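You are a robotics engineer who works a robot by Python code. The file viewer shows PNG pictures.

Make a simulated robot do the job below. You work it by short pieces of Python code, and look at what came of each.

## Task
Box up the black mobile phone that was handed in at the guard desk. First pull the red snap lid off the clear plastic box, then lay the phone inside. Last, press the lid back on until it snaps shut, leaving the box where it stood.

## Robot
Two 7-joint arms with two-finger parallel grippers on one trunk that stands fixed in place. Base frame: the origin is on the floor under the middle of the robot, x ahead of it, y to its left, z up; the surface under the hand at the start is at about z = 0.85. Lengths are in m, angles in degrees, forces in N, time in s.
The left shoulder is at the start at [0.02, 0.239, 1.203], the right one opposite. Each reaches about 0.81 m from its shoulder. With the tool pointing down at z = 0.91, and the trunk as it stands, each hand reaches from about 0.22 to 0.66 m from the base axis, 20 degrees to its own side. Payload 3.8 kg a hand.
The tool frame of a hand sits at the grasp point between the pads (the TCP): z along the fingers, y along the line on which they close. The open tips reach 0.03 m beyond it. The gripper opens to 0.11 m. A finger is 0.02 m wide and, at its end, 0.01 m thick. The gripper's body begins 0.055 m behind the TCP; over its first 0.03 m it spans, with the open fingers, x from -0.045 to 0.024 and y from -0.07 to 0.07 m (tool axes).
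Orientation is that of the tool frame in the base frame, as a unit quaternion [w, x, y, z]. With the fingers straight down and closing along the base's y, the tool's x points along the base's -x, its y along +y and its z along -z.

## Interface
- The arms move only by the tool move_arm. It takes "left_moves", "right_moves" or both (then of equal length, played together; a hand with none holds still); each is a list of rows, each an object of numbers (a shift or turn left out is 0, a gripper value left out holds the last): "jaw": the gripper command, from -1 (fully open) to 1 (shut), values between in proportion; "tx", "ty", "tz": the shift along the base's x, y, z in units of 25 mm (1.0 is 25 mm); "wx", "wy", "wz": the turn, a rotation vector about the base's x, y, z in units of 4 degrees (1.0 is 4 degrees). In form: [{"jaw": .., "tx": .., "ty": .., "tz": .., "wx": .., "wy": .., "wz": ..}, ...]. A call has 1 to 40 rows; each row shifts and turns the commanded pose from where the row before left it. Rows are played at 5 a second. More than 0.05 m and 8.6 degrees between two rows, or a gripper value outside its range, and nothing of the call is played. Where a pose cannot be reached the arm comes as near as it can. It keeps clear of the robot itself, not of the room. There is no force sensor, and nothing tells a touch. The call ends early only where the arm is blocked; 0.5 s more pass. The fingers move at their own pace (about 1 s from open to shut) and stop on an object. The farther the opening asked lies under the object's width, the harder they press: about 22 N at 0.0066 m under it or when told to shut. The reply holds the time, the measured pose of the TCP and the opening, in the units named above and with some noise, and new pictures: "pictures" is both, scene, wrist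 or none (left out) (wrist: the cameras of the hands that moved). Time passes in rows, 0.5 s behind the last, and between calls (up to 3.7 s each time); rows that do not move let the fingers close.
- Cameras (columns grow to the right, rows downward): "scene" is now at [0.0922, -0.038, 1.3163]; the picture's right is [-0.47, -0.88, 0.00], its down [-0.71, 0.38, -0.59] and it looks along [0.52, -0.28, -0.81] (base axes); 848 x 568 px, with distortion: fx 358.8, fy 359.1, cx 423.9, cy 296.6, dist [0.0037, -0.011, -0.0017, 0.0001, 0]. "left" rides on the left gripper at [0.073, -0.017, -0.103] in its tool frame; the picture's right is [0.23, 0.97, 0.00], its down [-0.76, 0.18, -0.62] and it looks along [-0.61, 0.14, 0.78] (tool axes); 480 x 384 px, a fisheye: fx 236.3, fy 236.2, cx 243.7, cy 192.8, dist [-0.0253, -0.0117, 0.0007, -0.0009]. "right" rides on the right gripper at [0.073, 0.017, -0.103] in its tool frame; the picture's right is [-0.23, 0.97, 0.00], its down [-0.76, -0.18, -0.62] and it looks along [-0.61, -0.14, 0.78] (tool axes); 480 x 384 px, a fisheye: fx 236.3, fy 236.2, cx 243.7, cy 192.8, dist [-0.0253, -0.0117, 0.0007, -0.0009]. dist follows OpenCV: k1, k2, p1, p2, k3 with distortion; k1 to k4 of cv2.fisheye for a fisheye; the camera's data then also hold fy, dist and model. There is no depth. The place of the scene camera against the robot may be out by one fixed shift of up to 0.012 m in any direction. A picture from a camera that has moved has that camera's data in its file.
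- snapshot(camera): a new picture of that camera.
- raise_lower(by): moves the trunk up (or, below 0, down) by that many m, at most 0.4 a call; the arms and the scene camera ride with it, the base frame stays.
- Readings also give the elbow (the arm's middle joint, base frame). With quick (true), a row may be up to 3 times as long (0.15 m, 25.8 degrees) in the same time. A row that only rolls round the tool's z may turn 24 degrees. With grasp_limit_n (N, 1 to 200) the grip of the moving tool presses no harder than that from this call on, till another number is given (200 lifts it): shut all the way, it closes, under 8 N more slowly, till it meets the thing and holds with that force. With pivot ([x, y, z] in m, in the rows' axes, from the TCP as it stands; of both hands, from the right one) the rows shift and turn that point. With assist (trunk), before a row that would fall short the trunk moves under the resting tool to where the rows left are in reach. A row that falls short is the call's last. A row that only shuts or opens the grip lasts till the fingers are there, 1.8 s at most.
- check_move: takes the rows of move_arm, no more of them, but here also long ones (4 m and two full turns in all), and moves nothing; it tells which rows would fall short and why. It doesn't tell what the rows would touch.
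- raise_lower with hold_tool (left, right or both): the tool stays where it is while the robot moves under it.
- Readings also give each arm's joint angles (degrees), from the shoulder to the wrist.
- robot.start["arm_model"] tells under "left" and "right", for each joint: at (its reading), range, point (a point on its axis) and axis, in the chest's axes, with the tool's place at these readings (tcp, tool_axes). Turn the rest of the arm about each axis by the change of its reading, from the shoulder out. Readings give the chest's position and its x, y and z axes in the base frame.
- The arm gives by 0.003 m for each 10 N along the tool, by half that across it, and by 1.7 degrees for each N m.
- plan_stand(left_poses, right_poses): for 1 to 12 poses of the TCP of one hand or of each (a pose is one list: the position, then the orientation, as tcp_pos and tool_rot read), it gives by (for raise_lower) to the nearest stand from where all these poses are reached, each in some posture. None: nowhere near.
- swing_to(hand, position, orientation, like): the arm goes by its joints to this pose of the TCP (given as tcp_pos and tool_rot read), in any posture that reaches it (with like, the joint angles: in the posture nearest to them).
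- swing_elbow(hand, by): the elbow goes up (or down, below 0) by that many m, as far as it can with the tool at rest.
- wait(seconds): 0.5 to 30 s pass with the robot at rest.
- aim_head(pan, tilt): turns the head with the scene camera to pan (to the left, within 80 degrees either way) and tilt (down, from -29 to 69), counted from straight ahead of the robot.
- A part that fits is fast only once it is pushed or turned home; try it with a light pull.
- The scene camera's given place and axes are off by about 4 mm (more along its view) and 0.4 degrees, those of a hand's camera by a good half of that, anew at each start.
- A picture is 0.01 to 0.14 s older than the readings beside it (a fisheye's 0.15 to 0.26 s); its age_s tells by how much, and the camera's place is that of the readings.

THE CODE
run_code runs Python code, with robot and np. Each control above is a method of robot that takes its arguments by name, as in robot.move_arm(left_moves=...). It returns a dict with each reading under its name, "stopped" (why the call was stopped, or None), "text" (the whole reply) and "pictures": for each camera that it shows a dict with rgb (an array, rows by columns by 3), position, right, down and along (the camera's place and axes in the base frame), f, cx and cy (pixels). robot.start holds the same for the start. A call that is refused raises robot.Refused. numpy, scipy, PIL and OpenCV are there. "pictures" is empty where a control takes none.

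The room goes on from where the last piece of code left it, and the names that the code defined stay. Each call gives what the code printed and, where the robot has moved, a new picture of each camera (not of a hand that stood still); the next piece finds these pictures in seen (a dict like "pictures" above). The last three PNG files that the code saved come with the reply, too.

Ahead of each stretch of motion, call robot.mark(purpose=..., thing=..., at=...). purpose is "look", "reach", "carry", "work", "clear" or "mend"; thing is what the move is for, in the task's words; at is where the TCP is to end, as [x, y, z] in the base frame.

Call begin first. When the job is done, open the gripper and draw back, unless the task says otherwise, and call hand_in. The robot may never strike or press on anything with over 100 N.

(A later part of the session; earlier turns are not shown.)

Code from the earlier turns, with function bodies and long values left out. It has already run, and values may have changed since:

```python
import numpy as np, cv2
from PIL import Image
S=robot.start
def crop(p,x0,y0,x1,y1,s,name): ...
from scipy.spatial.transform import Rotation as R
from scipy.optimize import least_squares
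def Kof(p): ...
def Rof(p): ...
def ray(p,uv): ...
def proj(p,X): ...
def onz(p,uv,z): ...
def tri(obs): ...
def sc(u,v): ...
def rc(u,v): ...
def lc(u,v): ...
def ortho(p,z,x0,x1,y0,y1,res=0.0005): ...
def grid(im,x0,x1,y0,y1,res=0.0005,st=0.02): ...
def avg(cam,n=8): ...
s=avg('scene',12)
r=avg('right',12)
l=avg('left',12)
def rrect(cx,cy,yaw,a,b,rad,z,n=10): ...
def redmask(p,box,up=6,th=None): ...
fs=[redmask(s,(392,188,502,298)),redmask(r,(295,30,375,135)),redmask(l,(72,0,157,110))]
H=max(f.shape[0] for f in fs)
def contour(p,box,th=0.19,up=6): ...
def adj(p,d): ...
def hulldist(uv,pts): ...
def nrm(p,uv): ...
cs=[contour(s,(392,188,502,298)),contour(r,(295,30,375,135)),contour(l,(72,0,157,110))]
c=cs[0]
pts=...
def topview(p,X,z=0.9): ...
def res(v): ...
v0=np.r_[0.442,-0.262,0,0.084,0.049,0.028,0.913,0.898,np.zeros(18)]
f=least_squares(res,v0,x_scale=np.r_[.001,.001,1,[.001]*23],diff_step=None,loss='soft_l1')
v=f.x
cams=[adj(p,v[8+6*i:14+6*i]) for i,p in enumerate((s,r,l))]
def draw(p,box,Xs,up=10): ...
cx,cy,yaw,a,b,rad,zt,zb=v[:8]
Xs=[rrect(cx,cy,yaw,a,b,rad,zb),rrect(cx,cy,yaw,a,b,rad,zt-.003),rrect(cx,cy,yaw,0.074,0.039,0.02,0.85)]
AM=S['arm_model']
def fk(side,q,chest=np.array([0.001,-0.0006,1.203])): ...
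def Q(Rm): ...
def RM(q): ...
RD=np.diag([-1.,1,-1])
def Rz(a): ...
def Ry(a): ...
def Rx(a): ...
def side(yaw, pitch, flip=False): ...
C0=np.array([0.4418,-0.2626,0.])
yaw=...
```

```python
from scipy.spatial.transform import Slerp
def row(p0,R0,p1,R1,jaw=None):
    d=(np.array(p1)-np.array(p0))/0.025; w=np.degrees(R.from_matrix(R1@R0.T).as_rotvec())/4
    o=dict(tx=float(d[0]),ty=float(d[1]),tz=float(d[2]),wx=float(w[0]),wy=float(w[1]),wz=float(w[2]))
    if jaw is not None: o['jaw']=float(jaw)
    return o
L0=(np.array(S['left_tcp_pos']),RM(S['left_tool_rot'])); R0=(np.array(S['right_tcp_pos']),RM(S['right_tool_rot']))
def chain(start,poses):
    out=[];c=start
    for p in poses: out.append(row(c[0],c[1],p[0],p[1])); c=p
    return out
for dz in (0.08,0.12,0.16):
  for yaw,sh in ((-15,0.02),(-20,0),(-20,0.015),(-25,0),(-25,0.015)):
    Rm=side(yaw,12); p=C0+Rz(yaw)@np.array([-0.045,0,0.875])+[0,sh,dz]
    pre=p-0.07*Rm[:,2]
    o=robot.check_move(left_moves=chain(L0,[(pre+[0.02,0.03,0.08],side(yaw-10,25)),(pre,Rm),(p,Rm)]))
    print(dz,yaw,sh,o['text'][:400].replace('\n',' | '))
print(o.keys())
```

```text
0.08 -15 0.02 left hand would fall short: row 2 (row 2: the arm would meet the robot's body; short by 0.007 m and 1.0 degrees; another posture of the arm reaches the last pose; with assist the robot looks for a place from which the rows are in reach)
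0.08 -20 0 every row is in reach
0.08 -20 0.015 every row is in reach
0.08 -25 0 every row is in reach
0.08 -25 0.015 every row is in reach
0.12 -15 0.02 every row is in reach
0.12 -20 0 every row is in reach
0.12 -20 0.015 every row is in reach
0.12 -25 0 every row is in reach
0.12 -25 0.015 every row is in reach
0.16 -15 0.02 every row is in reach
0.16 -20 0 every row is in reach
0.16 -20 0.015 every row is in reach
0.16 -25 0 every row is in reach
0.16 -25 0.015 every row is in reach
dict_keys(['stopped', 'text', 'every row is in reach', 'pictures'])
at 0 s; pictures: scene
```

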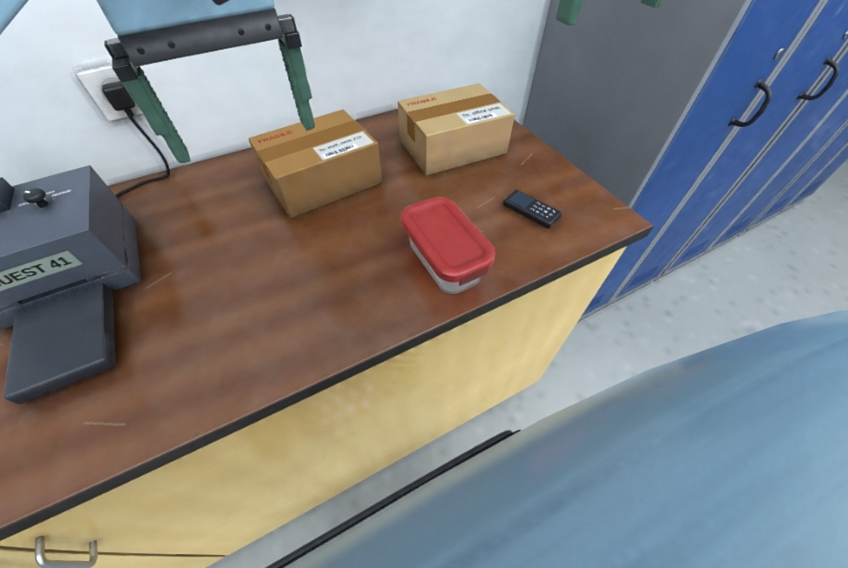

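```python
def T(pose,pts): return pose[0]+np.array(pts,float)@pose[1].T
fing=[T(L0,[[-.01,sy*.055,.03],[.01,sy*.055,.03],[.01,sy*.055,-.055],[-.01,sy*.055,-.055]]) for sy in (1,-1)]
body=T(L0,[[-.045,-.07,-.055],[.024,-.07,-.055],[.024,.07,-.055],[-.045,.07,-.055]])
Image.fromarray(draw(cams[0],(60,0,360,190),fing+[body],4)).save('a.png')
Image.fromarray(draw(l,(0,90,480,384),fing+[body],3)).save('b.png')
def ik(sidek,p,Rm,q0,chest,w=0.002):
    rg=np.array(AM[sidek]['range'])
    def f(q):
        a,b,_=fk(sidek,q,chest); return np.r_[(a-p)*1000,np.degrees(R.from_matrix(b@Rm.T).as_rotvec())*3,(q-q0)*w]
    o=least_squares(f,np.clip(q0,rg[:,0]+.1,rg[:,1]-.1),bounds=(rg[:,0],rg[:,1])); return o.x,np.linalg.norm(o.fun[:6])
for dz in (0.08,0.12):
  for yaw in (-15,-18,-20,-25):
    Rm=side(yaw,12); p=C0+Rz(yaw)@np.array([-0.045,0,0.875]); ch=np.array([0.001,-0.0006,1.203-dz])
    q,e=ik('left',p,Rm,np.array([50,-15,-80,60,10,-60,0.]),ch); print(dz,yaw,q.round(0),round(e,2),fk('left',q,ch)[2][[3,5]].round(3).tolist())
```

```text
0.08 -15 [ 35. -21. -82.  76. -43. -75.  76.] 0.0 [[0.189, 0.093, 0.887], [0.219, -0.203, 0.914]]
0.08 -18 [ 33. -19. -80.  78. -43. -72.  73.] 0.0 [[0.187, 0.104, 0.88], [0.222, -0.191, 0.914]]
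0.08 -20 [ 32. -18. -79.  80. -43. -69.  71.] 0.0 [[0.185, 0.11, 0.875], [0.225, -0.184, 0.914]]
0.08 -25 [ 29. -16. -75.  84. -42. -62.  66.] 0.0 [[0.176, 0.124, 0.863], [0.233, -0.165, 0.914]]
0.12 -15 [ 35. -22. -79.  80. -41. -78.  70.] 0.0 [[0.192, 0.089, 0.853], [0.219, -0.203, 0.914]]
0.12 -18 [ 34. -21. -77.  83. -41. -74.  67.] 0.0 [[0.19, 0.098, 0.845], [0.222, -0.191, 0.914]]
0.12 -20 [ 33. -20. -76.  85. -40. -72.  65.] 0.0 [[0.187, 0.104, 0.84], [0.225, -0.184, 0.914]]
0.12 -25 [ 30. -17. -72.  89. -39. -65.  59.] 0.0 [[0.179, 0.116, 0.828], [0.233, -0.165, 0.914]]
at 0 s; pictures: a.png, b.png
```

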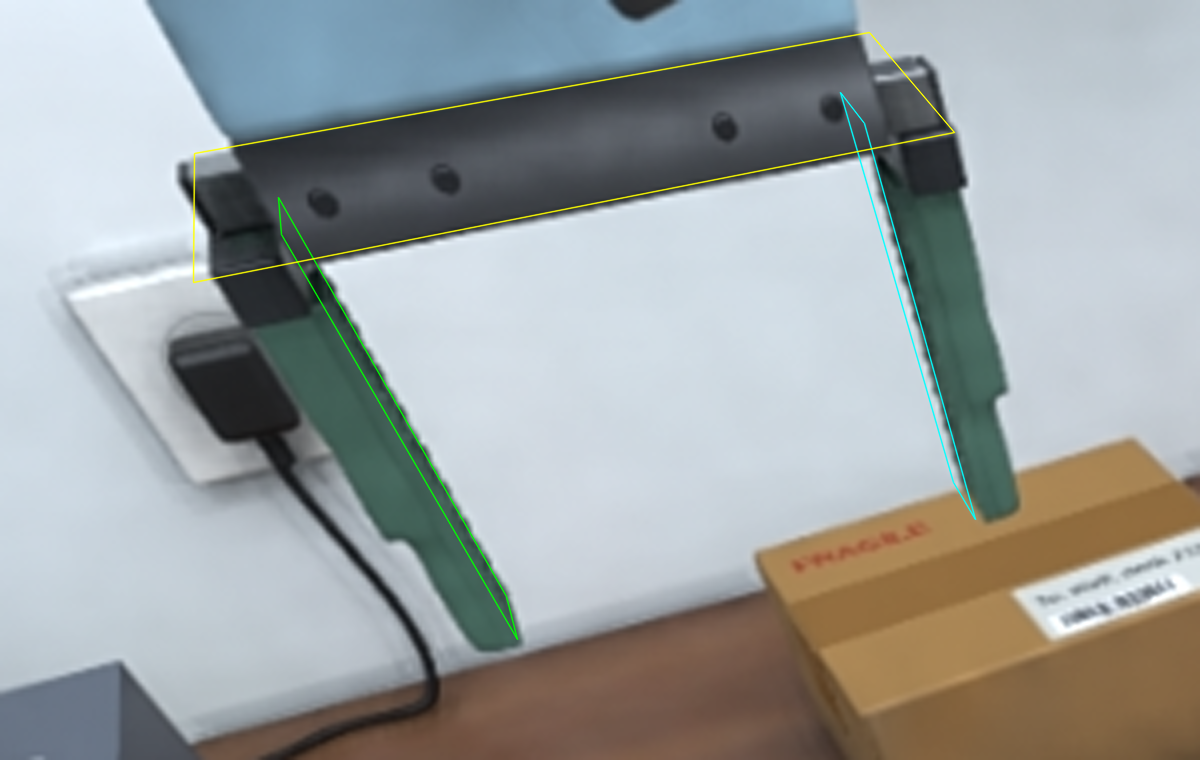

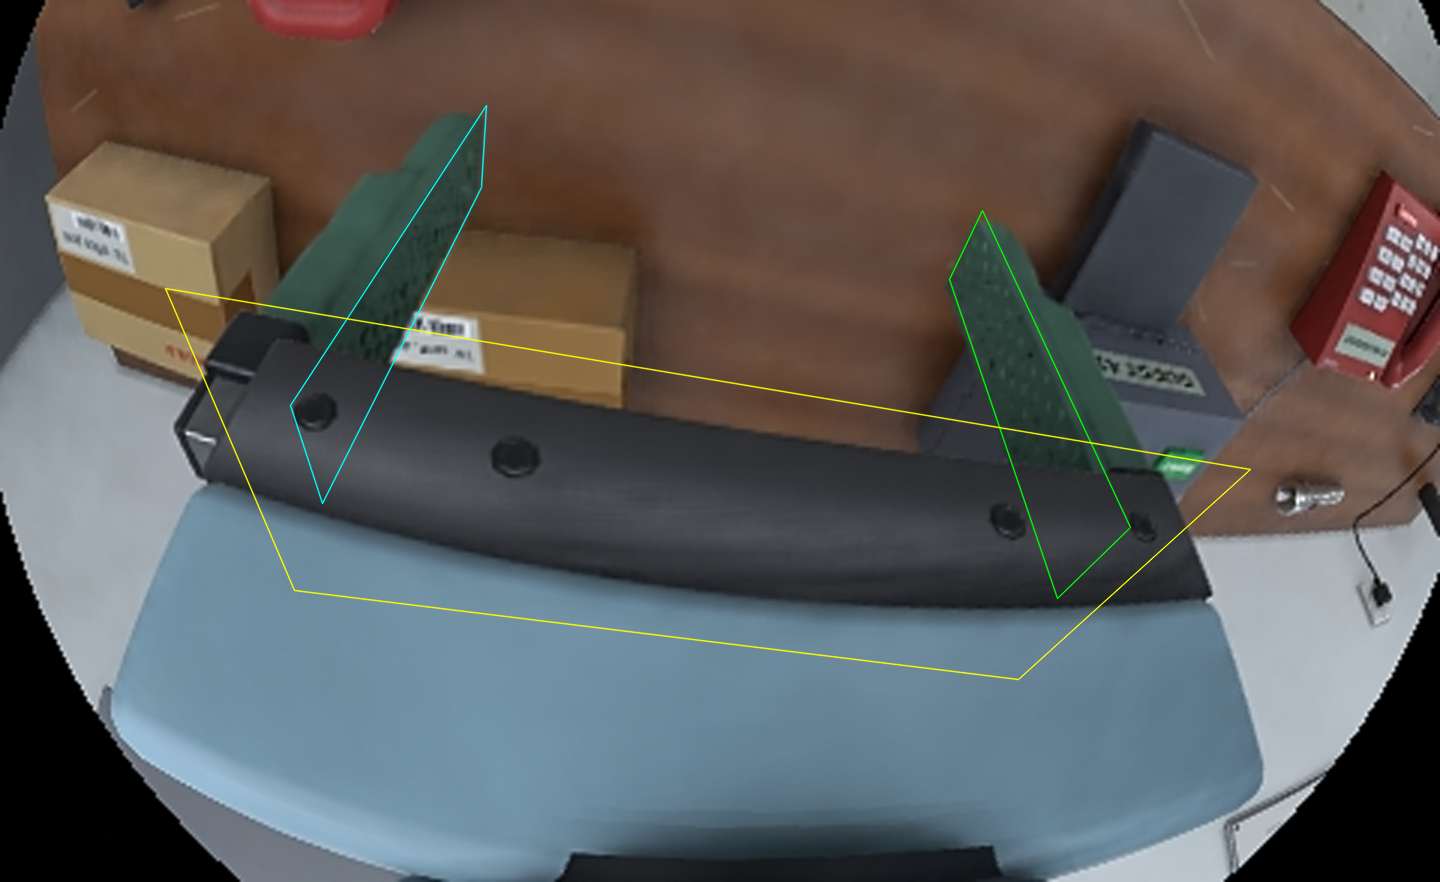

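```python
def totool(pose,X): return (np.array(X)-pose[0])@pose[1]
def sym(uvm,uvp,x0):
    f=lambda v: np.r_[proj(l,T(L0,[[v[0],-v[1],v[2]]]))[0]-uvm,proj(l,T(L0,[[v[0],v[1],v[2]]]))[0]-uvp]
    o=least_squares(f,x0); return o.x,o.fun.round(1)
b3=lambda u,v: np.array([u/3,90+v/3])
print('housing corner',sym(b3(112,715),b3(1262,775),[.03,.06,-.09]))
print('housing front',sym(b3(205,487),b3(1212,600),[.02,.06,-.07]))
print('rail front',sym(b3(283,340),b3(1160,478),[.02,.06,-.06]))
print('bracket',sym(b3(572,855),b3(995,848),[.03,.02,-.1]))
# finger outline in the scene picture on tool plane x=+0.008
a4=lambda u,v: np.array([60+u/4,v/4])
for nm,uv in dict(tip_in=(522,640),tip_out=(475,648),step_lo=(412,543),step_hi=(385,538),base_out=(247,327),base_in=(312,315),r_tip_in=(980,518),r_tip_out=(1020,510),r_step_lo=(996,400),r_step_hi=(1008,390),r_base_out=(962,195),r_base_in=(905,195)).items():
    p=cams[0]; d=ray(p,a4(*uv))[0]; o=totool(L0,p['position']); dd=d@L0[1]; t=(0.008-o[0])/dd[0]; print(nm,(o+t*dd).round(4))
up=np.array([0,0,0.10])
def down(yaw): return Rz(yaw)@RD
PH=np.array([0.4706,-0.4711,0.]); 
g=C0+Rz(0)@[-0.03,0,0]; g2=C0+Rz(-20)@[-0.03,0,0]; park=np.array([0.46,-0.13,0])
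z=lambda h: np.array([0,0,h])
for nm,yp,yb in (('across',20,-20),('along',-70,-110)):
    ps=[(g+z(1.0),down(0)),(g+z(.931),down(0)),(g2+z(.931),down(-20)),(g2+z(.99),down(-20)),(park+z(.97),down(-20)),(park+z(.881),down(-20)),(park+z(.99),down(-20)),(PH+z(.99),down(yp)),(PH+z(.882),down(yp)),(PH+z(.98),down(yp)),(C0+z(.98),down(yb)),(C0+z(.886),down(yb)),(C0+z(.98),down(yb)),(park+z(.97),down(-20))]
    ps=[(p+up,m) for p,m in ps]
    Rm=side(-20,15); pl=C0+Rz(-20)@np.array([-0.045,0,0.875])+up; pre=pl-0.07*Rm[:,2]
    lp=[(pre+[0.02,0.03,0.08],side(-28,25)),(pre,Rm)]+[(pl,Rm)]*(len(ps)-2)
    o=robot.check_move(left_moves=chain(L0,lp),right_moves=chain(R0,ps)); print(nm,o['text'])
```

```text
housing corner (array([ 0.0196,  0.0538, -0.0986]), array([ 0.2, -0.3,  0.2,  0.4]))
housing front (array([ 0.0205,  0.0529, -0.0746]), array([ 0.2, -0.6,  0.1,  0.8]))
rail front (array([ 0.0191,  0.0543, -0.0537]), array([ 0. , -0.1, -0. ,  0.1]))
bracket (array([ 0.0201,  0.0161, -0.0972]), array([-0. ,  0.3, -0.1, -0.4]))
tip_in [0.008  0.0543 0.032 ]
tip_out [0.008  0.0642 0.031 ]
step_lo [0.008  0.0639 0.0052]
step_hi [0.008  0.0681 0.0029]
base_out [ 0.008   0.0691 -0.0406]
base_in [ 0.008   0.0577 -0.0403]
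r_tip_in [ 0.008  -0.0567  0.0317]
r_tip_out [ 0.008  -0.0672  0.0323]
r_step_lo [ 0.008  -0.0681  0.0049]
r_step_hi [ 0.008  -0.0716  0.0034]
r_base_out [ 0.008  -0.0719 -0.038 ]
r_base_in [ 0.008  -0.0599 -0.0401]
across right hand would fall short: row 5, 6, 7, 8, 9, 10, 14 (row 5: joint 1, 2 at its end (1 is at the shoulder); short by 0.02 m and 0.0 degrees; the last pose is in reach with the trunk moved by -0.05 m; with assist the robot looks for a place from which the rows are in reach)
along right hand would fall short: row 5, 6, 7, 14 (row 5: joint 1, 2 at its end (1 is at the shoulder); short by 0.02 m and 0.0 degrees; the last pose is in reach with the trunk moved by -0.05 m; with assist the robot looks for a place from which the rows are in reach)
at 0 s; pictures: scene
```

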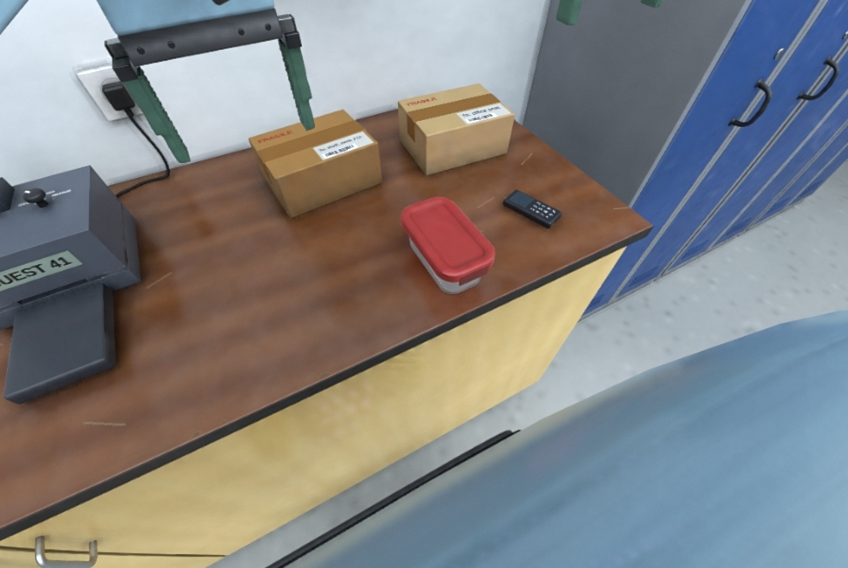

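```python
rng=np.random.default_rng(0)
def sols(sidek,p,Rm,ch,n=40):
    rg=np.array(AM[sidek]['range']); out=[]
    for i in range(n):
        q0=rng.uniform(rg[:,0],rg[:,1]); q,e=ik(sidek,p,Rm,q0,ch,w=0.0005)
        if e<0.5: out.append((np.minimum(q-rg[:,0],rg[:,1]-q).min(),q,fk(sidek,q,ch)[2][3]))
    return sorted(out,key=lambda a:-a[0])
ch=np.array([0.001,-0.0006,1.103])
for nm,p,m in (('hover',g+z(.99),down(0)),('park',park+z(.881),down(-20)),('phone',PH+z(.882),down(20))):
    print(nm)
    for mg,q,e in sols('right',p,m,ch,45)[:10]: print('  ',round(mg),q.round(0),e.round(2))
```

```text
hover
   31 [ 122.   53. -116.  111.  -73.   84. -127.] [ 0.21 -0.48  1.2 ]
   22 [ 107.   56.  -98.  111.  -79.   93. -125.] [ 0.22 -0.49  1.16]
   19 [101.  56. -90. 111.  99. -96.  56.] [ 0.22 -0.49  1.14]
   14 [  93.   56.  -79.  111.   96. -101.   56.] [ 0.23 -0.49  1.12]
   6 [  82.   54.  -65.  111.  -88.  109. -123.] [ 0.23 -0.48  1.08]
   6 [ 140.   44. -141.  111.  119.  -69.   46.] [ 0.2  -0.45  1.28]
   2 [-33. 145.  26. 111. 129. -59.  40.] [ 0.19 -0.41  1.32]
   0 [-66. 125.  74. 111. 104. -88.  54.] [ 0.21 -0.49  1.18]
   0 [ -32.  147.   24.  111.  -49.   58. -142.] [ 0.19 -0.4   1.32]
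   0 [  73.   51.  -54.  111.   88. -115.   57.] [ 0.24 -0.47  1.06]
park
   38 [ 100.   30. -109.   97.   97.  -75.   85.] [ 0.31 -0.38  1.14]
   37 [  97.   31. -105.   98.  -86.   78.  -95.] [ 0.31 -0.38  1.13]
   36 [  96.   31. -104.   97.   94.  -79.   85.] [ 0.31 -0.38  1.13]
   32 [ 104.   29. -115.   97.  100.  -71.   84.] [ 0.31 -0.37  1.16]
   30 [ 90.  32. -95.  98. -91.  85. -95.] [ 0.31 -0.39  1.1 ]
   29 [ 106.   28. -118.   98.  -77.   69.  -96.] [ 0.31 -0.37  1.17]
   28 [ 107.   28. -119.   98.  -77.   68.  -97.] [ 0.31 -0.37  1.18]
   26 [ 85.  32. -89.  97.  86. -89.  85.] [ 0.31 -0.39  1.08]
   24 [ 83.  32. -86.  97.  84. -91.  85.] [ 0.31 -0.39  1.07]
   13 [ 117.   21. -134.   98.  -65.   56. -101.] [ 0.31 -0.33  1.23]
phone
   32 [ 104.   65. -115.   82.   98.  -78.   -5.] [ 0.18 -0.52  1.13]
   26 [ 80.  66. -82.  82.  86. -89.  -4.] [ 0.18 -0.52  1.08]
   25 [ 108.   64. -122.   82.  100.  -76.   -5.] [ 0.18 -0.52  1.14]
   22 [ 72.  65. -70.  82.  82. -93.  -5.] [ 0.18 -0.52  1.06]
   18 [109.  -5. 123.  82.  64.  64.  95.] [ 0.33 -0.23  1.19]
   16 [ 114.   -1.  131.   82. -125.  -58.  -81.] [ 0.32 -0.25  1.22]
   15 [103.  -8. 115.  82.  73.  70.  92.] [ 0.34 -0.22  1.16]
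   14 [102.  -9. 113.  82.  74.  71.  92.] [ 0.34 -0.22  1.16]
   13 [-50. 134.  13.  82. 130. -55. -16.] [ 0.22 -0.47  1.23]
   12 [ 77. -11.  78.  82. 104.  98.  91.] [ 0.34 -0.21  1.04]
at 0 s; pictures: none, as the robot has not moved
```

```python
q0=np.array(S['right_joint angles']); hov=g+z(1.01)
qt,e=ik('right',hov,down(0),np.array([118,53,-112,111,-74,85,-127.]),ch); print(qt.round(0),e)
for t in np.linspace(0,1,9):
    a,b,pp=fk('right',q0+(qt-q0)*t,ch); print(round(t,2),a.round(3),b[:,2].round(2),'elbow',pp[3].round(2),'wrist',pp[5].round(2))
```

```text
[ 120.   54. -111.  110.  -72.   88. -127.] 5.183846581331917e-06
0.0 [ 0.406 -0.422  1.114] [-0. -0. -1.] elbow [ 0.11 -0.49  1.29] wrist [ 0.41 -0.42  1.3 ]
0.12 [ 0.362 -0.488  1.1  ] [ 0.05  0.08 -1.  ] elbow [ 0.06 -0.52  1.26] wrist [ 0.35 -0.5   1.29]
0.25 [ 0.335 -0.514  1.059] [ 0.08  0.21 -0.97] elbow [ 0.02 -0.55  1.21] wrist [ 0.32 -0.55  1.24]
0.38 [ 0.334 -0.498  1.012] [ 0.09  0.34 -0.94] elbow [ 0.02 -0.56  1.15] wrist [ 0.32 -0.56  1.19]
0.5 [ 0.354 -0.451  0.979] [ 0.06  0.43 -0.9 ] elbow [ 0.05 -0.56  1.11] wrist [ 0.34 -0.53  1.15]
0.62 [ 0.379 -0.387  0.966] [-0.    0.46 -0.89] elbow [ 0.09 -0.55  1.09] wrist [ 0.38 -0.47  1.14]
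0.75 [ 0.398 -0.324  0.972] [-0.06  0.39 -0.92] elbow [ 0.15 -0.54  1.1 ] wrist [ 0.41 -0.4   1.15]
0.88 [ 0.407 -0.279  0.988] [-0.06  0.23 -0.97] elbow [ 0.19 -0.51  1.14] wrist [ 0.42 -0.32  1.17]
1.0 [ 0.412 -0.263  1.01 ] [ 0.  0. -1.] elbow [ 0.21 -0.48  1.2 ] wrist [ 0.41 -0.26  1.2 ]
at 0 s; pictures: none, as the robot has not moved
```

```python
def show(o,keys=('t','stopped','left_tcp_pos','left_tool_rot','left_gripper_width','left_joint angles','left_elbow','right_tcp_pos','right_tool_rot','right_gripper_width','right_joint angles','right_elbow','chest position')):
    for k in keys:
        if k in o: print(k,o[k])
robot.mark(purpose='reach',thing='red snap lid',at=[0.412,-0.2626,0.9315])
o=robot.swing_to(hand='right',position=[0.412,-0.2626,1.12],orientation=[0,0,1,0],like=[float(a) for a in qt]); show(o)
if o['stopped'] is None:
    o=robot.raise_lower(by=-0.10); show(o)
```

```text
t 4.9
stopped None
left_tcp_pos [0.4707, -0.0404, 1.1455]
left_tool_rot [0.0, 0.001, 1.0, -0.001]
left_gripper_width 0.1098
left_joint angles [89.6, -2.0, -62.9, 68.5, 78.9, -115.0, 67.9]
left_elbow [0.3415, 0.2017, 1.2167]
right_tcp_pos [0.4116, -0.2625, 1.1207]
right_tool_rot [0.001, -0.001, 1.0, 0.0]
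right_gripper_width 0.1099
right_joint angles [117.5, 54.3, -105.6, 109.5, -73.0, 91.4, -126.8]
right_elbow [0.2105, -0.4856, 1.2938]
chest position [0.0012, -0.0005, 1.2031]
t 6.8
stopped None
left_tcp_pos [0.4709, -0.04, 1.0469]
left_tool_rot [0.0, 0.001, 1.0, -0.001]
left_gripper_width 0.1098
left_joint angles [89.3, -1.9, -62.8, 68.7, 78.7, -115.0, 67.9]
left_elbow [0.3401, 0.202, 1.1172]
right_tcp_pos [0.4119, -0.2631, 1.02]
right_tool_rot [0.001, -0.001, 1.0, 0.0]
right_gripper_width 0.1099
right_joint angles [118.0, 54.2, -106.6, 109.6, -72.8, 90.7, -126.9]
right_elbow [0.2098, -0.4832, 1.2008]
chest position [-0.0, 0.0001, 1.1058]
at 7 s; pictures: scene, right, left
```

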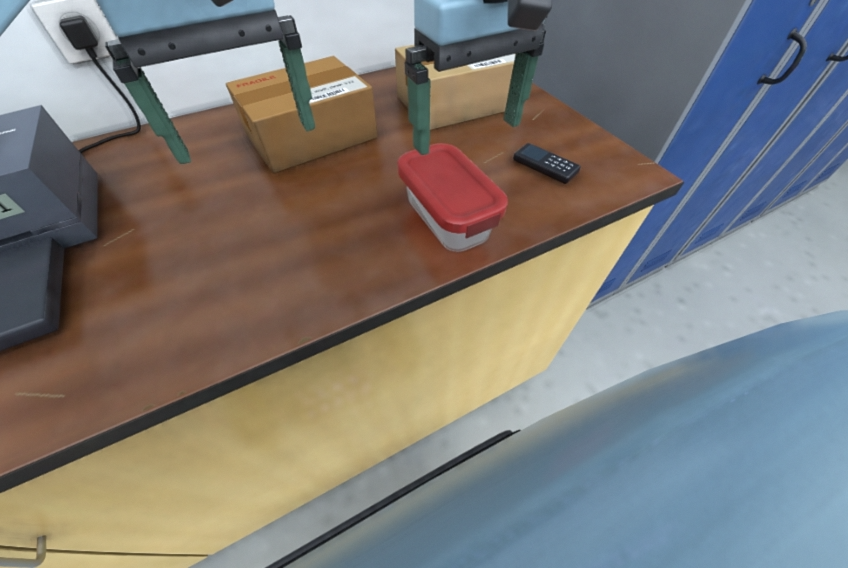

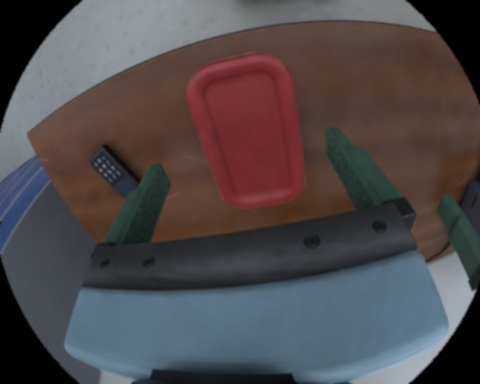

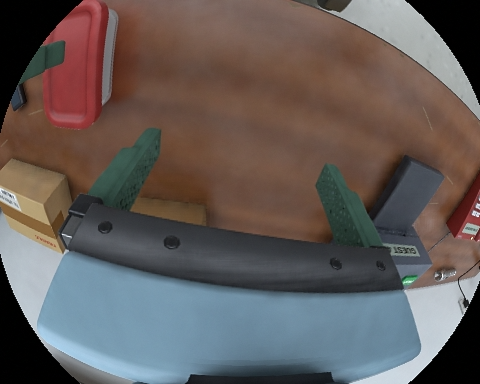

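```python
O1=o
s1=avg('scene',8); r1=avg('right',8); l1=avg('left',8)
def adjc(p,d):  # correction in the camera's own axes
    M=Rof(p); return adj(p,np.r_[d[:3]@M,d[3:6]@M])
c_s1=contour(s1,(390,135,520,255)); c_s1=c_s1[~((c_s1[:,0]>462)&(c_s1[:,0]<504)&(c_s1[:,1]>212))]; c_s1=c_s1[~((c_s1[:,0]>410)&(c_s1[:,0]<433)&(c_s1[:,1]<160))]
c_r1=contour(r1,(175,40,320,220))
c_l1=contour(l1,(45,3,125,135)); c_l1=c_l1[(c_l1[:,1]>75)&(c_l1[:,0]>47)|((c_l1[:,0]>90)&(c_l1[:,1]>6))]
views=[(s,0,cs[0]),(r,1,cs[1]),(l,2,cs[2]),(s1,0,c_s1),(r1,1,c_r1),(l1,2,c_l1)]
def lidpts(cx,cy,yaw,a,b,rad,zt,zb):
    return np.vstack([rrect(cx,cy,yaw,a,b,rad,zb),rrect(cx,cy,yaw,a,b,rad,zt-0.003),rrect(cx,cy,yaw,a-0.003,b-0.003,rad-0.003,zt)])
def res2(v):
    D=v[8:26].reshape(3,6); X=lidpts(*v[:8]); out=[]
    for p,i,c in views:
        p=adjc(p,D[i]); dist=np.linalg.norm(p['position']-[.44,-.26,.91]); px=dist/p['f']
        out.append((hulldist(topview(p,X),onz(p,c,0.9)[:,:2])-v[26]*px)/px/2.5)
    cm=[adjc(p,D[i]) for i,p in enumerate((s,r,l))]
    for i,o in enumerate(pts):
        Xp,_=tri(list(zip(cm,o)))
        for p,uv in zip(cm,o): out.append((proj(p,Xp)[0]-uv)/0.6)
        if i<2: out.append([(Xp[2]-0.85)/0.003])
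    out.append(D[0]/np.array([.006]*3+[.005]*3)); out.append(D[1]/np.array([.0015]*3+[.003]*3)); out.append(D[2]/np.array([.0015]*3+[.003]*3)); out.append([v[26]/0.5])
    return np.concatenate(out)
f=least_squares(res2,np.r_[v[:8],np.zeros(19)],x_scale=np.r_[.001,.001,1,[.001]*23,1],loss='soft_l1')
V=f.x; D=V[8:26].reshape(3,6); print(V[:8],D,V[26],f.cost)
def cal(p,n): return adjc(p,D[{'scene':0,'right':1,'left':2}[n]])
cx,cy,yaw,a,b,rad,zt,zb=V[:8]
Xs=[rrect(cx,cy,yaw,a,b,rad,zb),rrect(cx,cy,yaw,a,b,rad,zt-.003),rrect(cx,cy,yaw,0.073,0.038,0.02,0.853)]
Image.fromarray(draw(cal(s1,'scene'),(390,135,520,255),Xs,8)).save('a.png')
Image.fromarray(np.hstack([draw(cal(r1,'right'),(175,40,320,220),Xs,5),draw(cal(l1,'left'),(30,0,130,150),Xs,6)])).save('b.png')
crop(s1,390,0,570,160,6,'c.png')
```

```text
[ 0.4429 -0.2617 -0.0524  0.0848  0.0488  0.0301  0.9166  0.8998] [[-0.0026  0.002   0.0034  0.002   0.0007  0.0012]
 [-0.0004 -0.0019  0.0007 -0.0068  0.0035  0.0036]
 [ 0.0001  0.0016 -0.0007  0.0015 -0.0012  0.0032]] 0.04111577036031161 25.802138959558572
at 7 s; pictures: a.png, b.png, c.png
```

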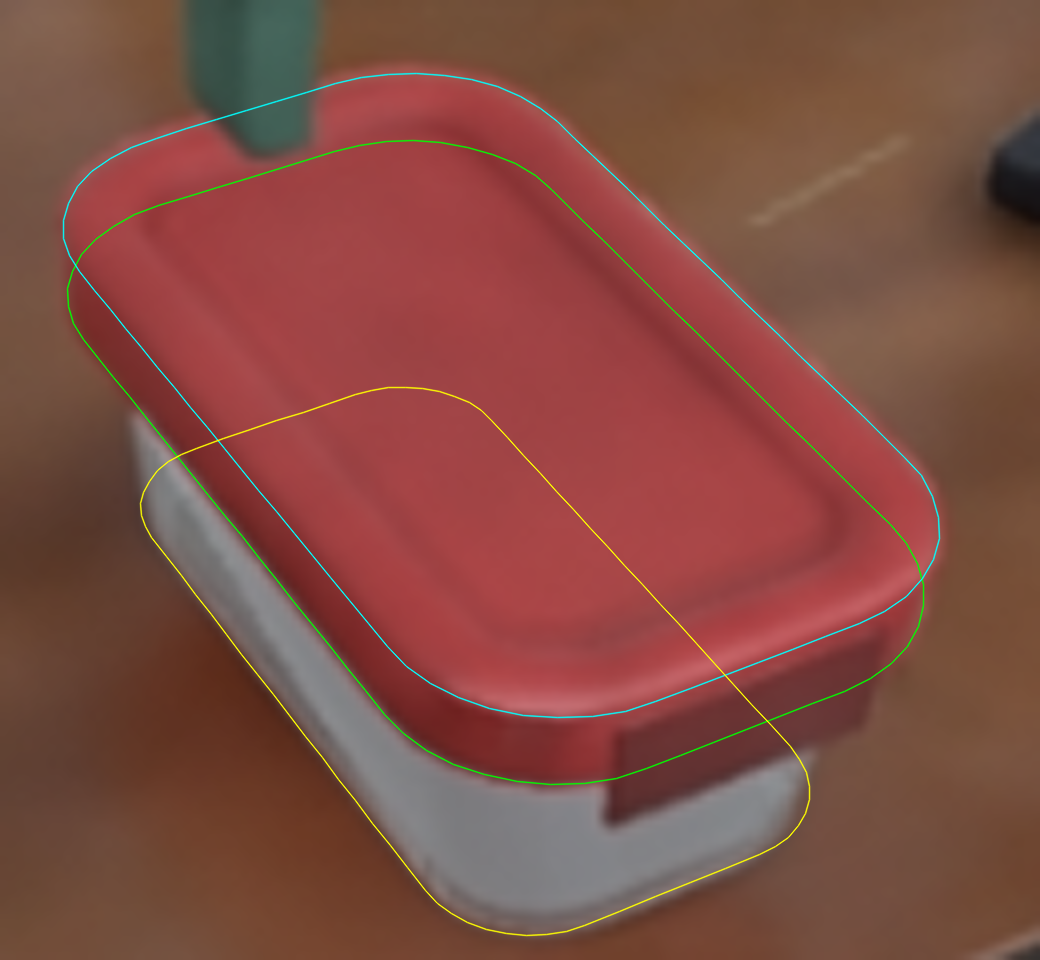

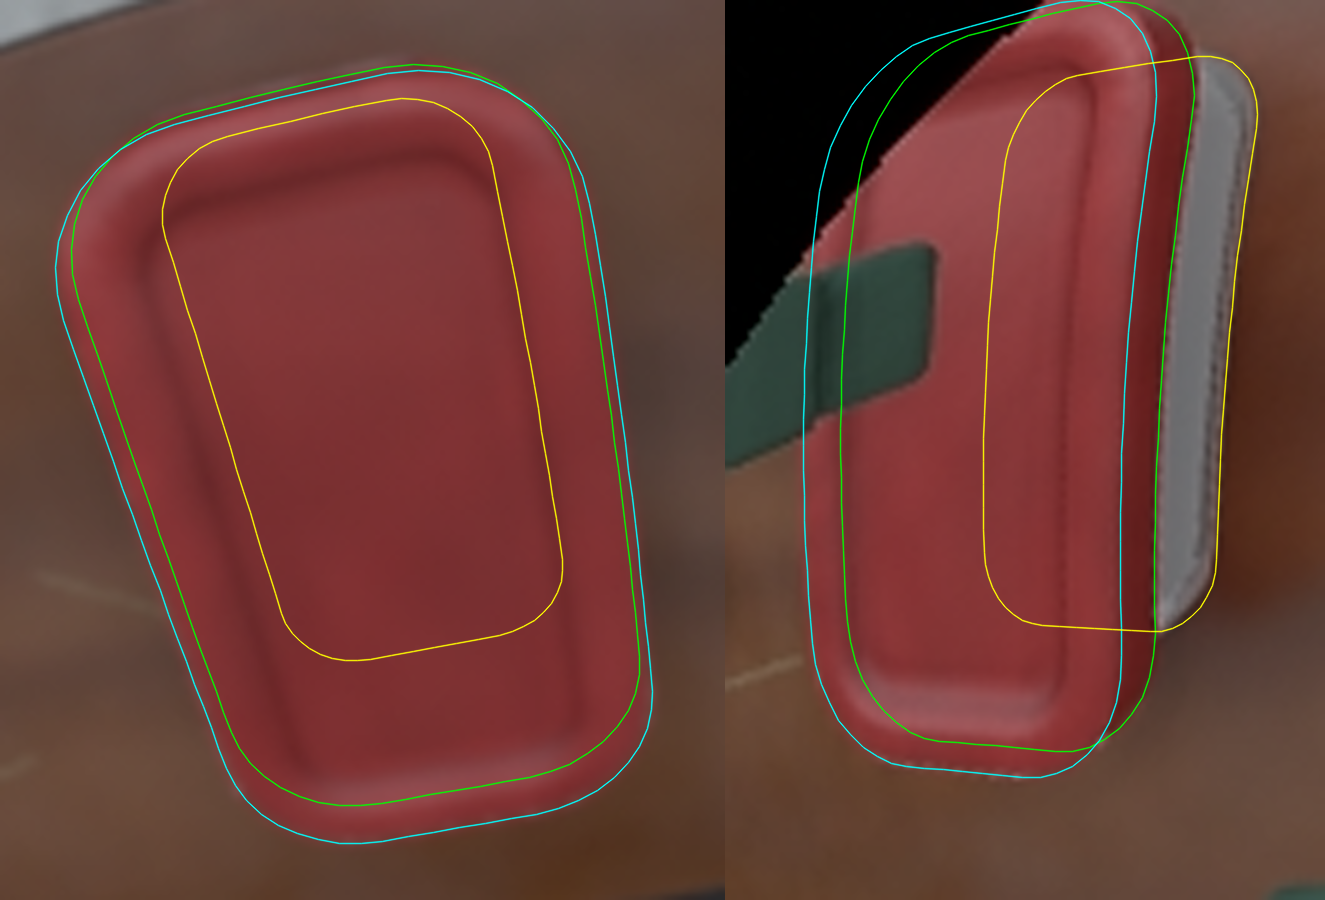

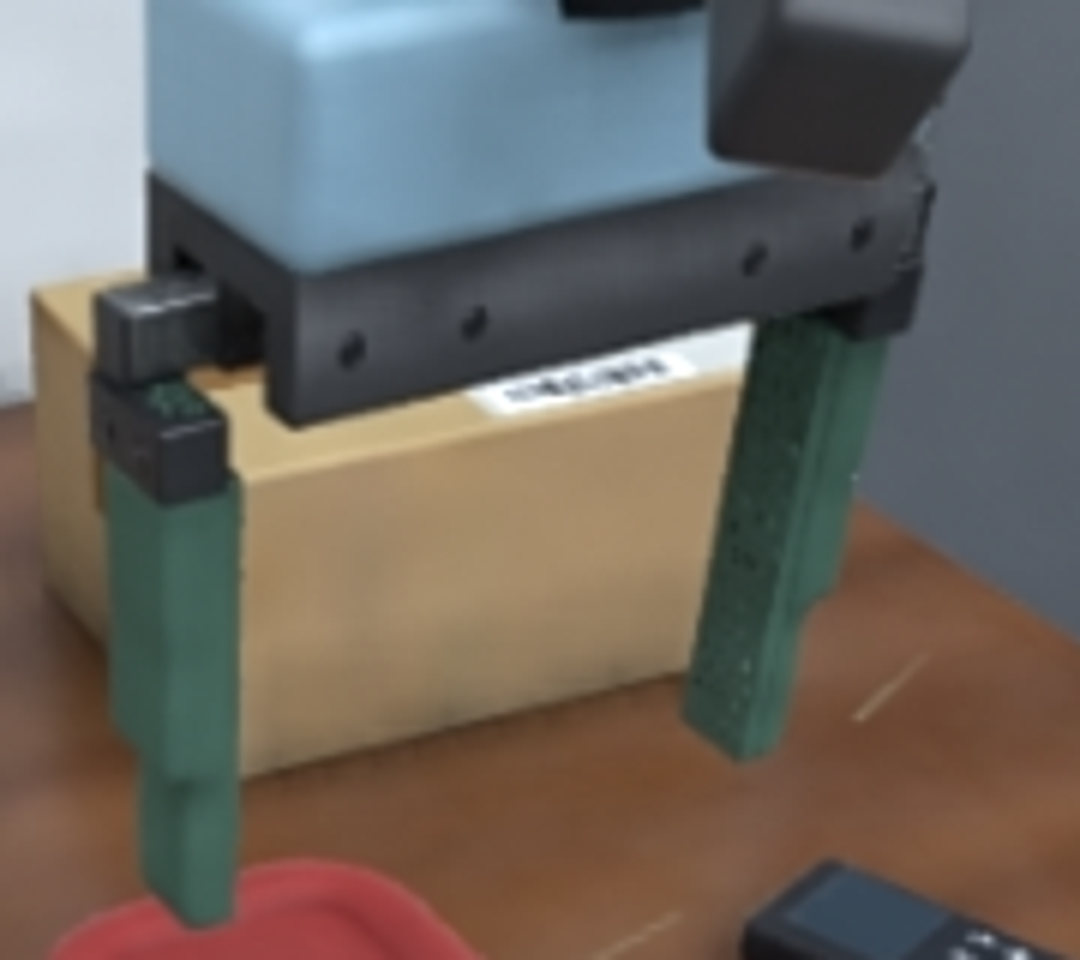

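```python
from scipy.interpolate import PchipInterpolator, CubicSpline
C0=np.array([0.4429,-0.2617,0.])
def pose(o,h): return (np.array(o[h+'_tcp_pos']),RM(o[h+'_tool_rot']))
def path(way,n=None,v=0.03,w=6.0):
    P=np.array([a[0] for a in way],float); Ra=way[0][1]
    W=np.array([R.from_matrix(a[1]@Ra.T).as_rotvec() for a in way])
    seg=np.maximum(np.linalg.norm(np.diff(P,axis=0),axis=1)/v,np.degrees(np.linalg.norm(np.diff(W,axis=0),axis=1))/w)+1e-6
    u=np.r_[0,np.cumsum(seg)]
    if n is None: n=max(2,int(np.ceil(u[-1]*1.25+1)))
    t=np.linspace(0,1,401); e=min(0.5,2.5/n); sp=np.minimum(1,np.minimum(t/e,(1-t)/e))+0.05; sv=np.r_[0,np.cumsum((sp[1:]+sp[:-1])/2)]; sv/=sv[-1]
    uu=np.interp(np.linspace(0,1,n+1),t,sv)*u[-1]
    fp=PchipInterpolator(u,P); fw=PchipInterpolator(u,W)
    return [(fp(a),R.from_rotvec(fw(a)).as_matrix()@Ra) for a in uu]
def rows(ps,jaw=None):
    out=[]
    for i in range(1,len(ps)):
        j=jaw[i-1] if isinstance(jaw,(list,np.ndarray)) else jaw
        out.append(row(ps[i-1][0],ps[i-1][1],ps[i][0],ps[i][1],j))
    return out
def boxpts(x,y,z_): return np.array([[a,b,c] for a in np.linspace(*x,3) for b in np.linspace(*y,5) for c in np.linspace(*z_,5)])
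def handpts(h,op=0.11):
    cy=-0.017 if h=='left' else 0.017
    return np.vstack([boxpts((-.01,.01),(op/2,op/2+.015),(-.055,.03)),boxpts((-.01,.01),(-op/2-.015,-op/2),(-.055,.03)),boxpts((-.045,.024),(-.07,.07),(-.1,-.055)),boxpts((.05,.095),(cy-.02,cy+.02),(-.125,-.085)),boxpts((.02,.06),(-.02,.02),(-.115,-.095)),boxpts((-.04,.04),(-.04,.04),(-.22,-.1))])
def d_desk(X): return np.hypot(np.maximum(0.332-X[:,0],0),np.maximum(X[:,2]-0.85,0)).min()
def d_box(X,yaw,zt=0.917):
    Lc=(X-C0)@Rz(yaw); q=np.abs(Lc[:,:2])-[0.057,0.019]; d=np.linalg.norm(np.maximum(q,0),axis=1)+np.minimum(q.max(1),0)-0.03
    return np.hypot(np.maximum(d,0),np.maximum(X[:,2]-zt,0)).min()
from scipy.spatial.distance import cdist
YB=-20; PITCH=10
def loc(x,y,z_,yaw=YB): return C0+Rz(yaw)@np.array([x,y,z_])
RL=side(YB,PITCH); LG=loc(-0.052,0,0.876); LPRE=LG-0.065*RL[:,2]
cur={'left':pose(O1,'left'),'right':pose(O1,'right')}
lway=[cur['left'],(np.array([0.39,-0.07,0.99]),side(-14,52)),(np.array([0.337,-0.15,0.92]),side(-23,22)),(LPRE,RL)]
lp=path(lway,v=0.03,w=6.5); n=len(lp)-1; print(n)
RG=loc(-0.03,0,0.9312,0)
rp=path([cur['right'],(RG,down(0))],n=n)
for a_,b_ in zip(lp,rp):
    X=T(a_,handpts('left')); Y=T(b_,handpts('right'))
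    print(a_[0].round(3),'desk %.3f box %.3f boxturned %.3f other %.3f'%(d_desk(X),d_box(X,0),d_box(X,YB),cdist(X,Y).min()))
print(robot.check_move(left_moves=rows(lp),right_moves=rows(rp))['text'])
print(robot.check_move(left_moves=rows(lp)+chain(lp[-1],[lp[-1],(LG,RL),(LG,RL)]),right_moves=rows(rp)+chain(rp[-1],[(loc(-0.03,0,0.9312),down(YB))]*2+[(loc(-0.03,0,0.99),down(YB))]))['text'])
```

```text
19
[ 0.471 -0.04   1.047] desk 0.167 box 0.143 boxturned 0.141 other 0.083
[ 0.468 -0.04   1.046] desk 0.165 box 0.142 boxturned 0.140 other 0.083
[ 0.461 -0.041  1.042] desk 0.161 box 0.140 boxturned 0.135 other 0.083
[ 0.45  -0.042  1.036] desk 0.155 box 0.134 boxturned 0.127 other 0.081
[ 0.439 -0.045  1.03 ] desk 0.148 box 0.127 boxturned 0.118 other 0.075
[ 0.428 -0.049  1.022] desk 0.140 box 0.120 boxturned 0.108 other 0.073
[ 0.418 -0.054  1.014] desk 0.132 box 0.111 boxturned 0.097 other 0.066
[ 0.407 -0.059  1.006] desk 0.124 box 0.101 boxturned 0.087 other 0.060
[ 0.397 -0.065  0.997] desk 0.116 box 0.092 boxturned 0.077 other 0.053
[ 0.387 -0.072  0.988] desk 0.108 box 0.081 boxturned 0.067 other 0.047
[ 0.376 -0.081  0.977] desk 0.098 box 0.070 boxturned 0.056 other 0.041
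[ 0.365 -0.093  0.965] desk 0.087 box 0.057 boxturned 0.046 other 0.040
[ 0.354 -0.107  0.952] desk 0.076 box 0.044 boxturned 0.036 other 0.046
[ 0.345 -0.123  0.939] desk 0.065 box 0.033 boxturned 0.030 other 0.050
[ 0.339 -0.14   0.927] desk 0.055 box 0.023 boxturned 0.025 other 0.056
[ 0.336 -0.157  0.916] desk 0.046 box 0.017 boxturned 0.020 other 0.060
[ 0.335 -0.178  0.905] desk 0.036 box 0.013 boxturned 0.014 other 0.056
[ 0.334 -0.201  0.896] desk 0.029 box 0.012 boxturned 0.009 other 0.037
[ 0.334 -0.216  0.89 ] desk 0.024 box 0.012 boxturned 0.013 other 0.028
[ 0.334 -0.222  0.887] desk 0.022 box 0.012 boxturned 0.015 other 0.025
every row is in reach
every row is in reach
at 7 s; pictures: scene
```

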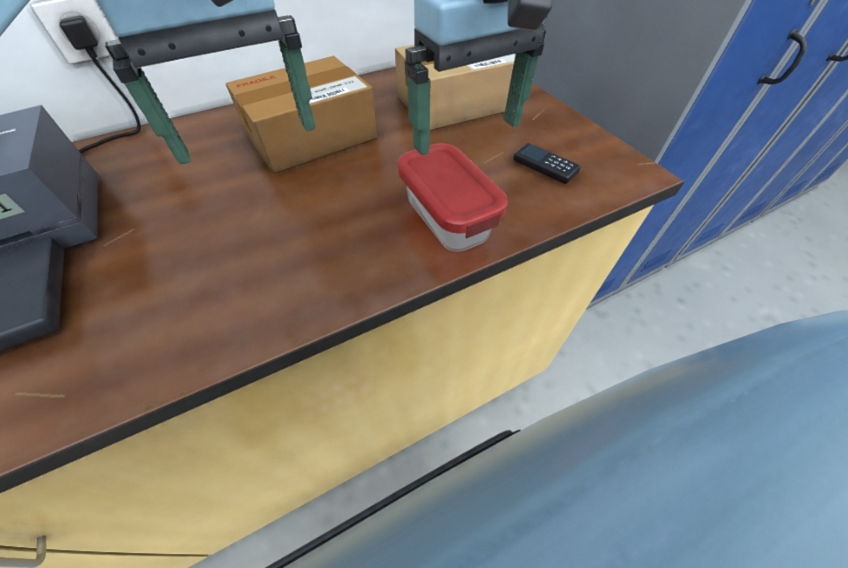

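```python
LPRE=LG-0.073*RL[:,2]
lway=[cur['left'],(np.array([0.385,-0.07,0.99]),side(-14,52)),(np.array([0.326,-0.15,0.92]),side(-24,22)),(LPRE,RL)]
lp=path(lway,v=0.03,w=6.5); n=len(lp)-1
rp=path([cur['right'],(loc(-0.03,0,0.956,0),down(0))],n=n)
print(min(d_box(T(a_,handpts('left')),0) for a_ in lp),min(d_desk(T(a_,handpts('left'))) for a_ in lp))
ck=robot.check_move(left_moves=rows(lp),right_moves=rows(rp)); print(ck['text'])
def err(o):
    for h in ('left','right'):
        p,m=pose(o,h); print(h,'pos',p,'err mm',((p-cur[h][0])*1000).round(1),'deg',np.degrees(R.from_matrix(m@cur[h][1].T).as_rotvec()).round(2),'w',o[h+'_gripper_width'],'q',o[h+'_joint angles'])
    print('t',o['t'],'stopped',o['stopped'],'chest',o['chest position'])
def go(lp=None,rp=None,lj=None,rj=None,**kw):
    a={}
    if lp is not None: a['left_moves']=rows(lp,lj)
    if rp is not None: a['right_moves']=rows(rp,rj)
    o=robot.move_arm(**a,**kw)
    if lp is not None: cur['left']=lp[-1]
    if rp is not None: cur['right']=rp[-1]
    err(o); return o
if ck['every row is in reach']:
    robot.mark(purpose='reach',thing='clear plastic box and its red lid',at=[float(a) for a in LPRE])
    o=go(lp,rp); print(o['left_elbow'])
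```

```text
0.0188466903614182 0.02361879410955603
every row is in reach
at 7 s; pictures: scene
```

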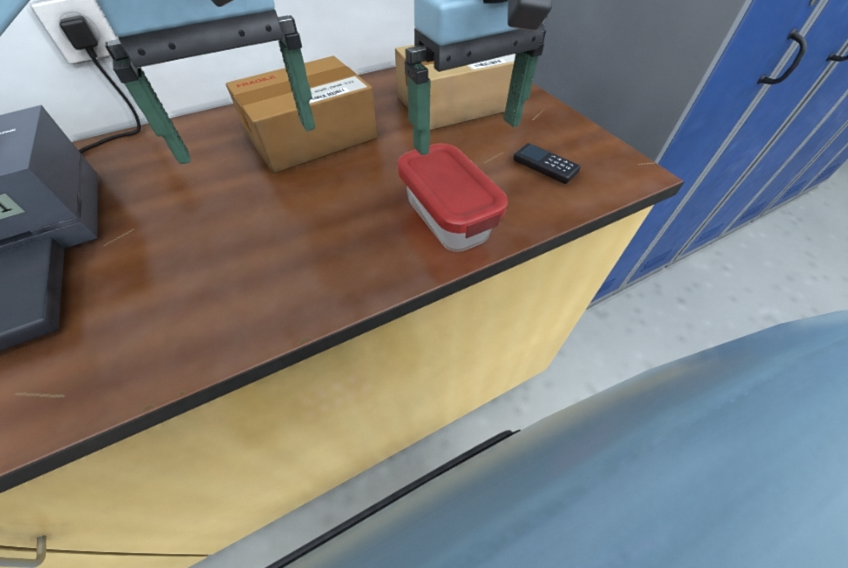

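```python
print(repr(ck['every row is in reach']))
def ok(ck): return ck['text'].strip()=='every row is in reach'
if ok(ck):
    robot.mark(purpose='reach',thing='clear plastic box and its red lid',at=[float(a) for a in LPRE])
    o=go(lp,rp); print(o['left_elbow'])
```

```text
''
left pos [ 0.3264 -0.218   0.8871] err mm [-0.1  1.3 -1.6] deg [-0.2   0.01 -0.02] w 0.1098 q [71.8, -21.5, -113.9, 97.4, -6.1, -101.9, 106.8]
right pos [ 0.4143 -0.2611  0.9553] err mm [ 1.4  0.6 -0.7] deg [-0.   -0.11  0.11] w 0.1099 q [111.9, 54.7, -109.8, 112.0, -79.1, 83.9, -125.5]
t 11.0 stopped None chest [-0.0, 0.001, 1.104]
[0.2887, 0.0953, 1.0002]
at 11 s; pictures: scene, right, left
```

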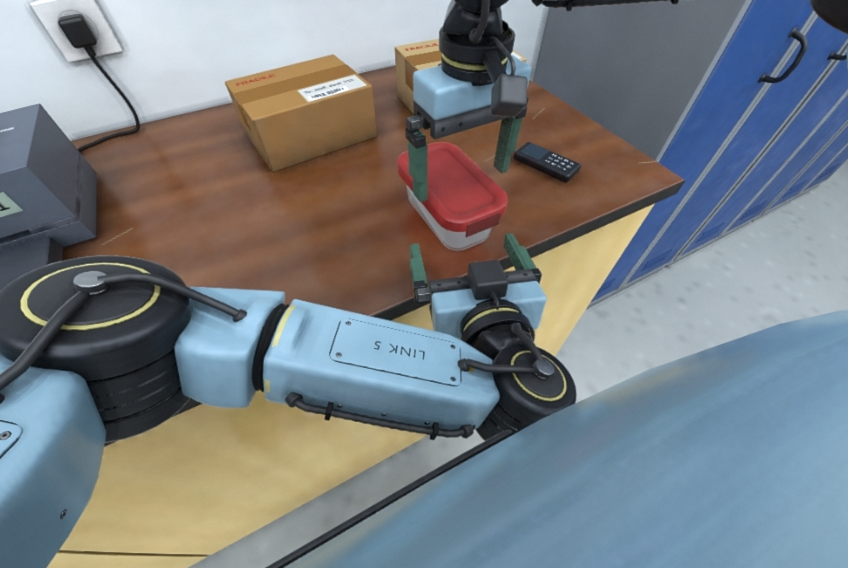

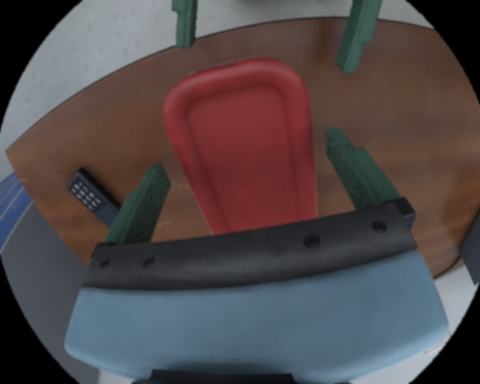

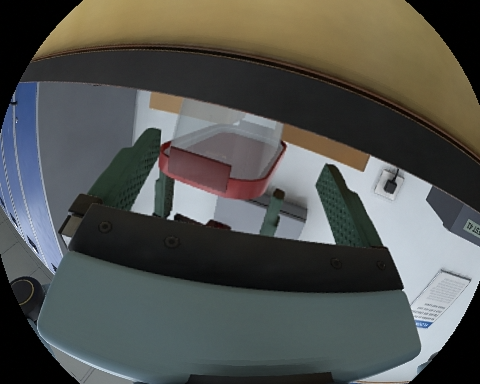

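```python
O2=o
s2=avg('scene',6); r2=avg('right',6); l2=avg('left',8)
cx,cy,yaw,a,b,rad,zt,zb=V[:8]
Xs=[rrect(cx,cy,yaw,a,b,rad,zb),rrect(cx,cy,yaw,a,b,rad,zt-.003),rrect(cx,cy,yaw,0.073,0.038,0.02,0.853),rrect(cx,cy,yaw,0.079,0.043,0.025,0.90)]
Image.fromarray(draw(cal(l2,'left'),(145,85,305,235),Xs,7)[::-1,::-1]).save('a.png')
Image.fromarray(draw(cal(l2,'left'),(145,85,305,235),[],7)[::-1,::-1]).save('b.png')
Image.fromarray(draw(cal(r2,'right'),(130,30,370,250),Xs[:2],4)).save('c.png')
```

```text
at 11 s; pictures: a.png, b.png, c.png
```

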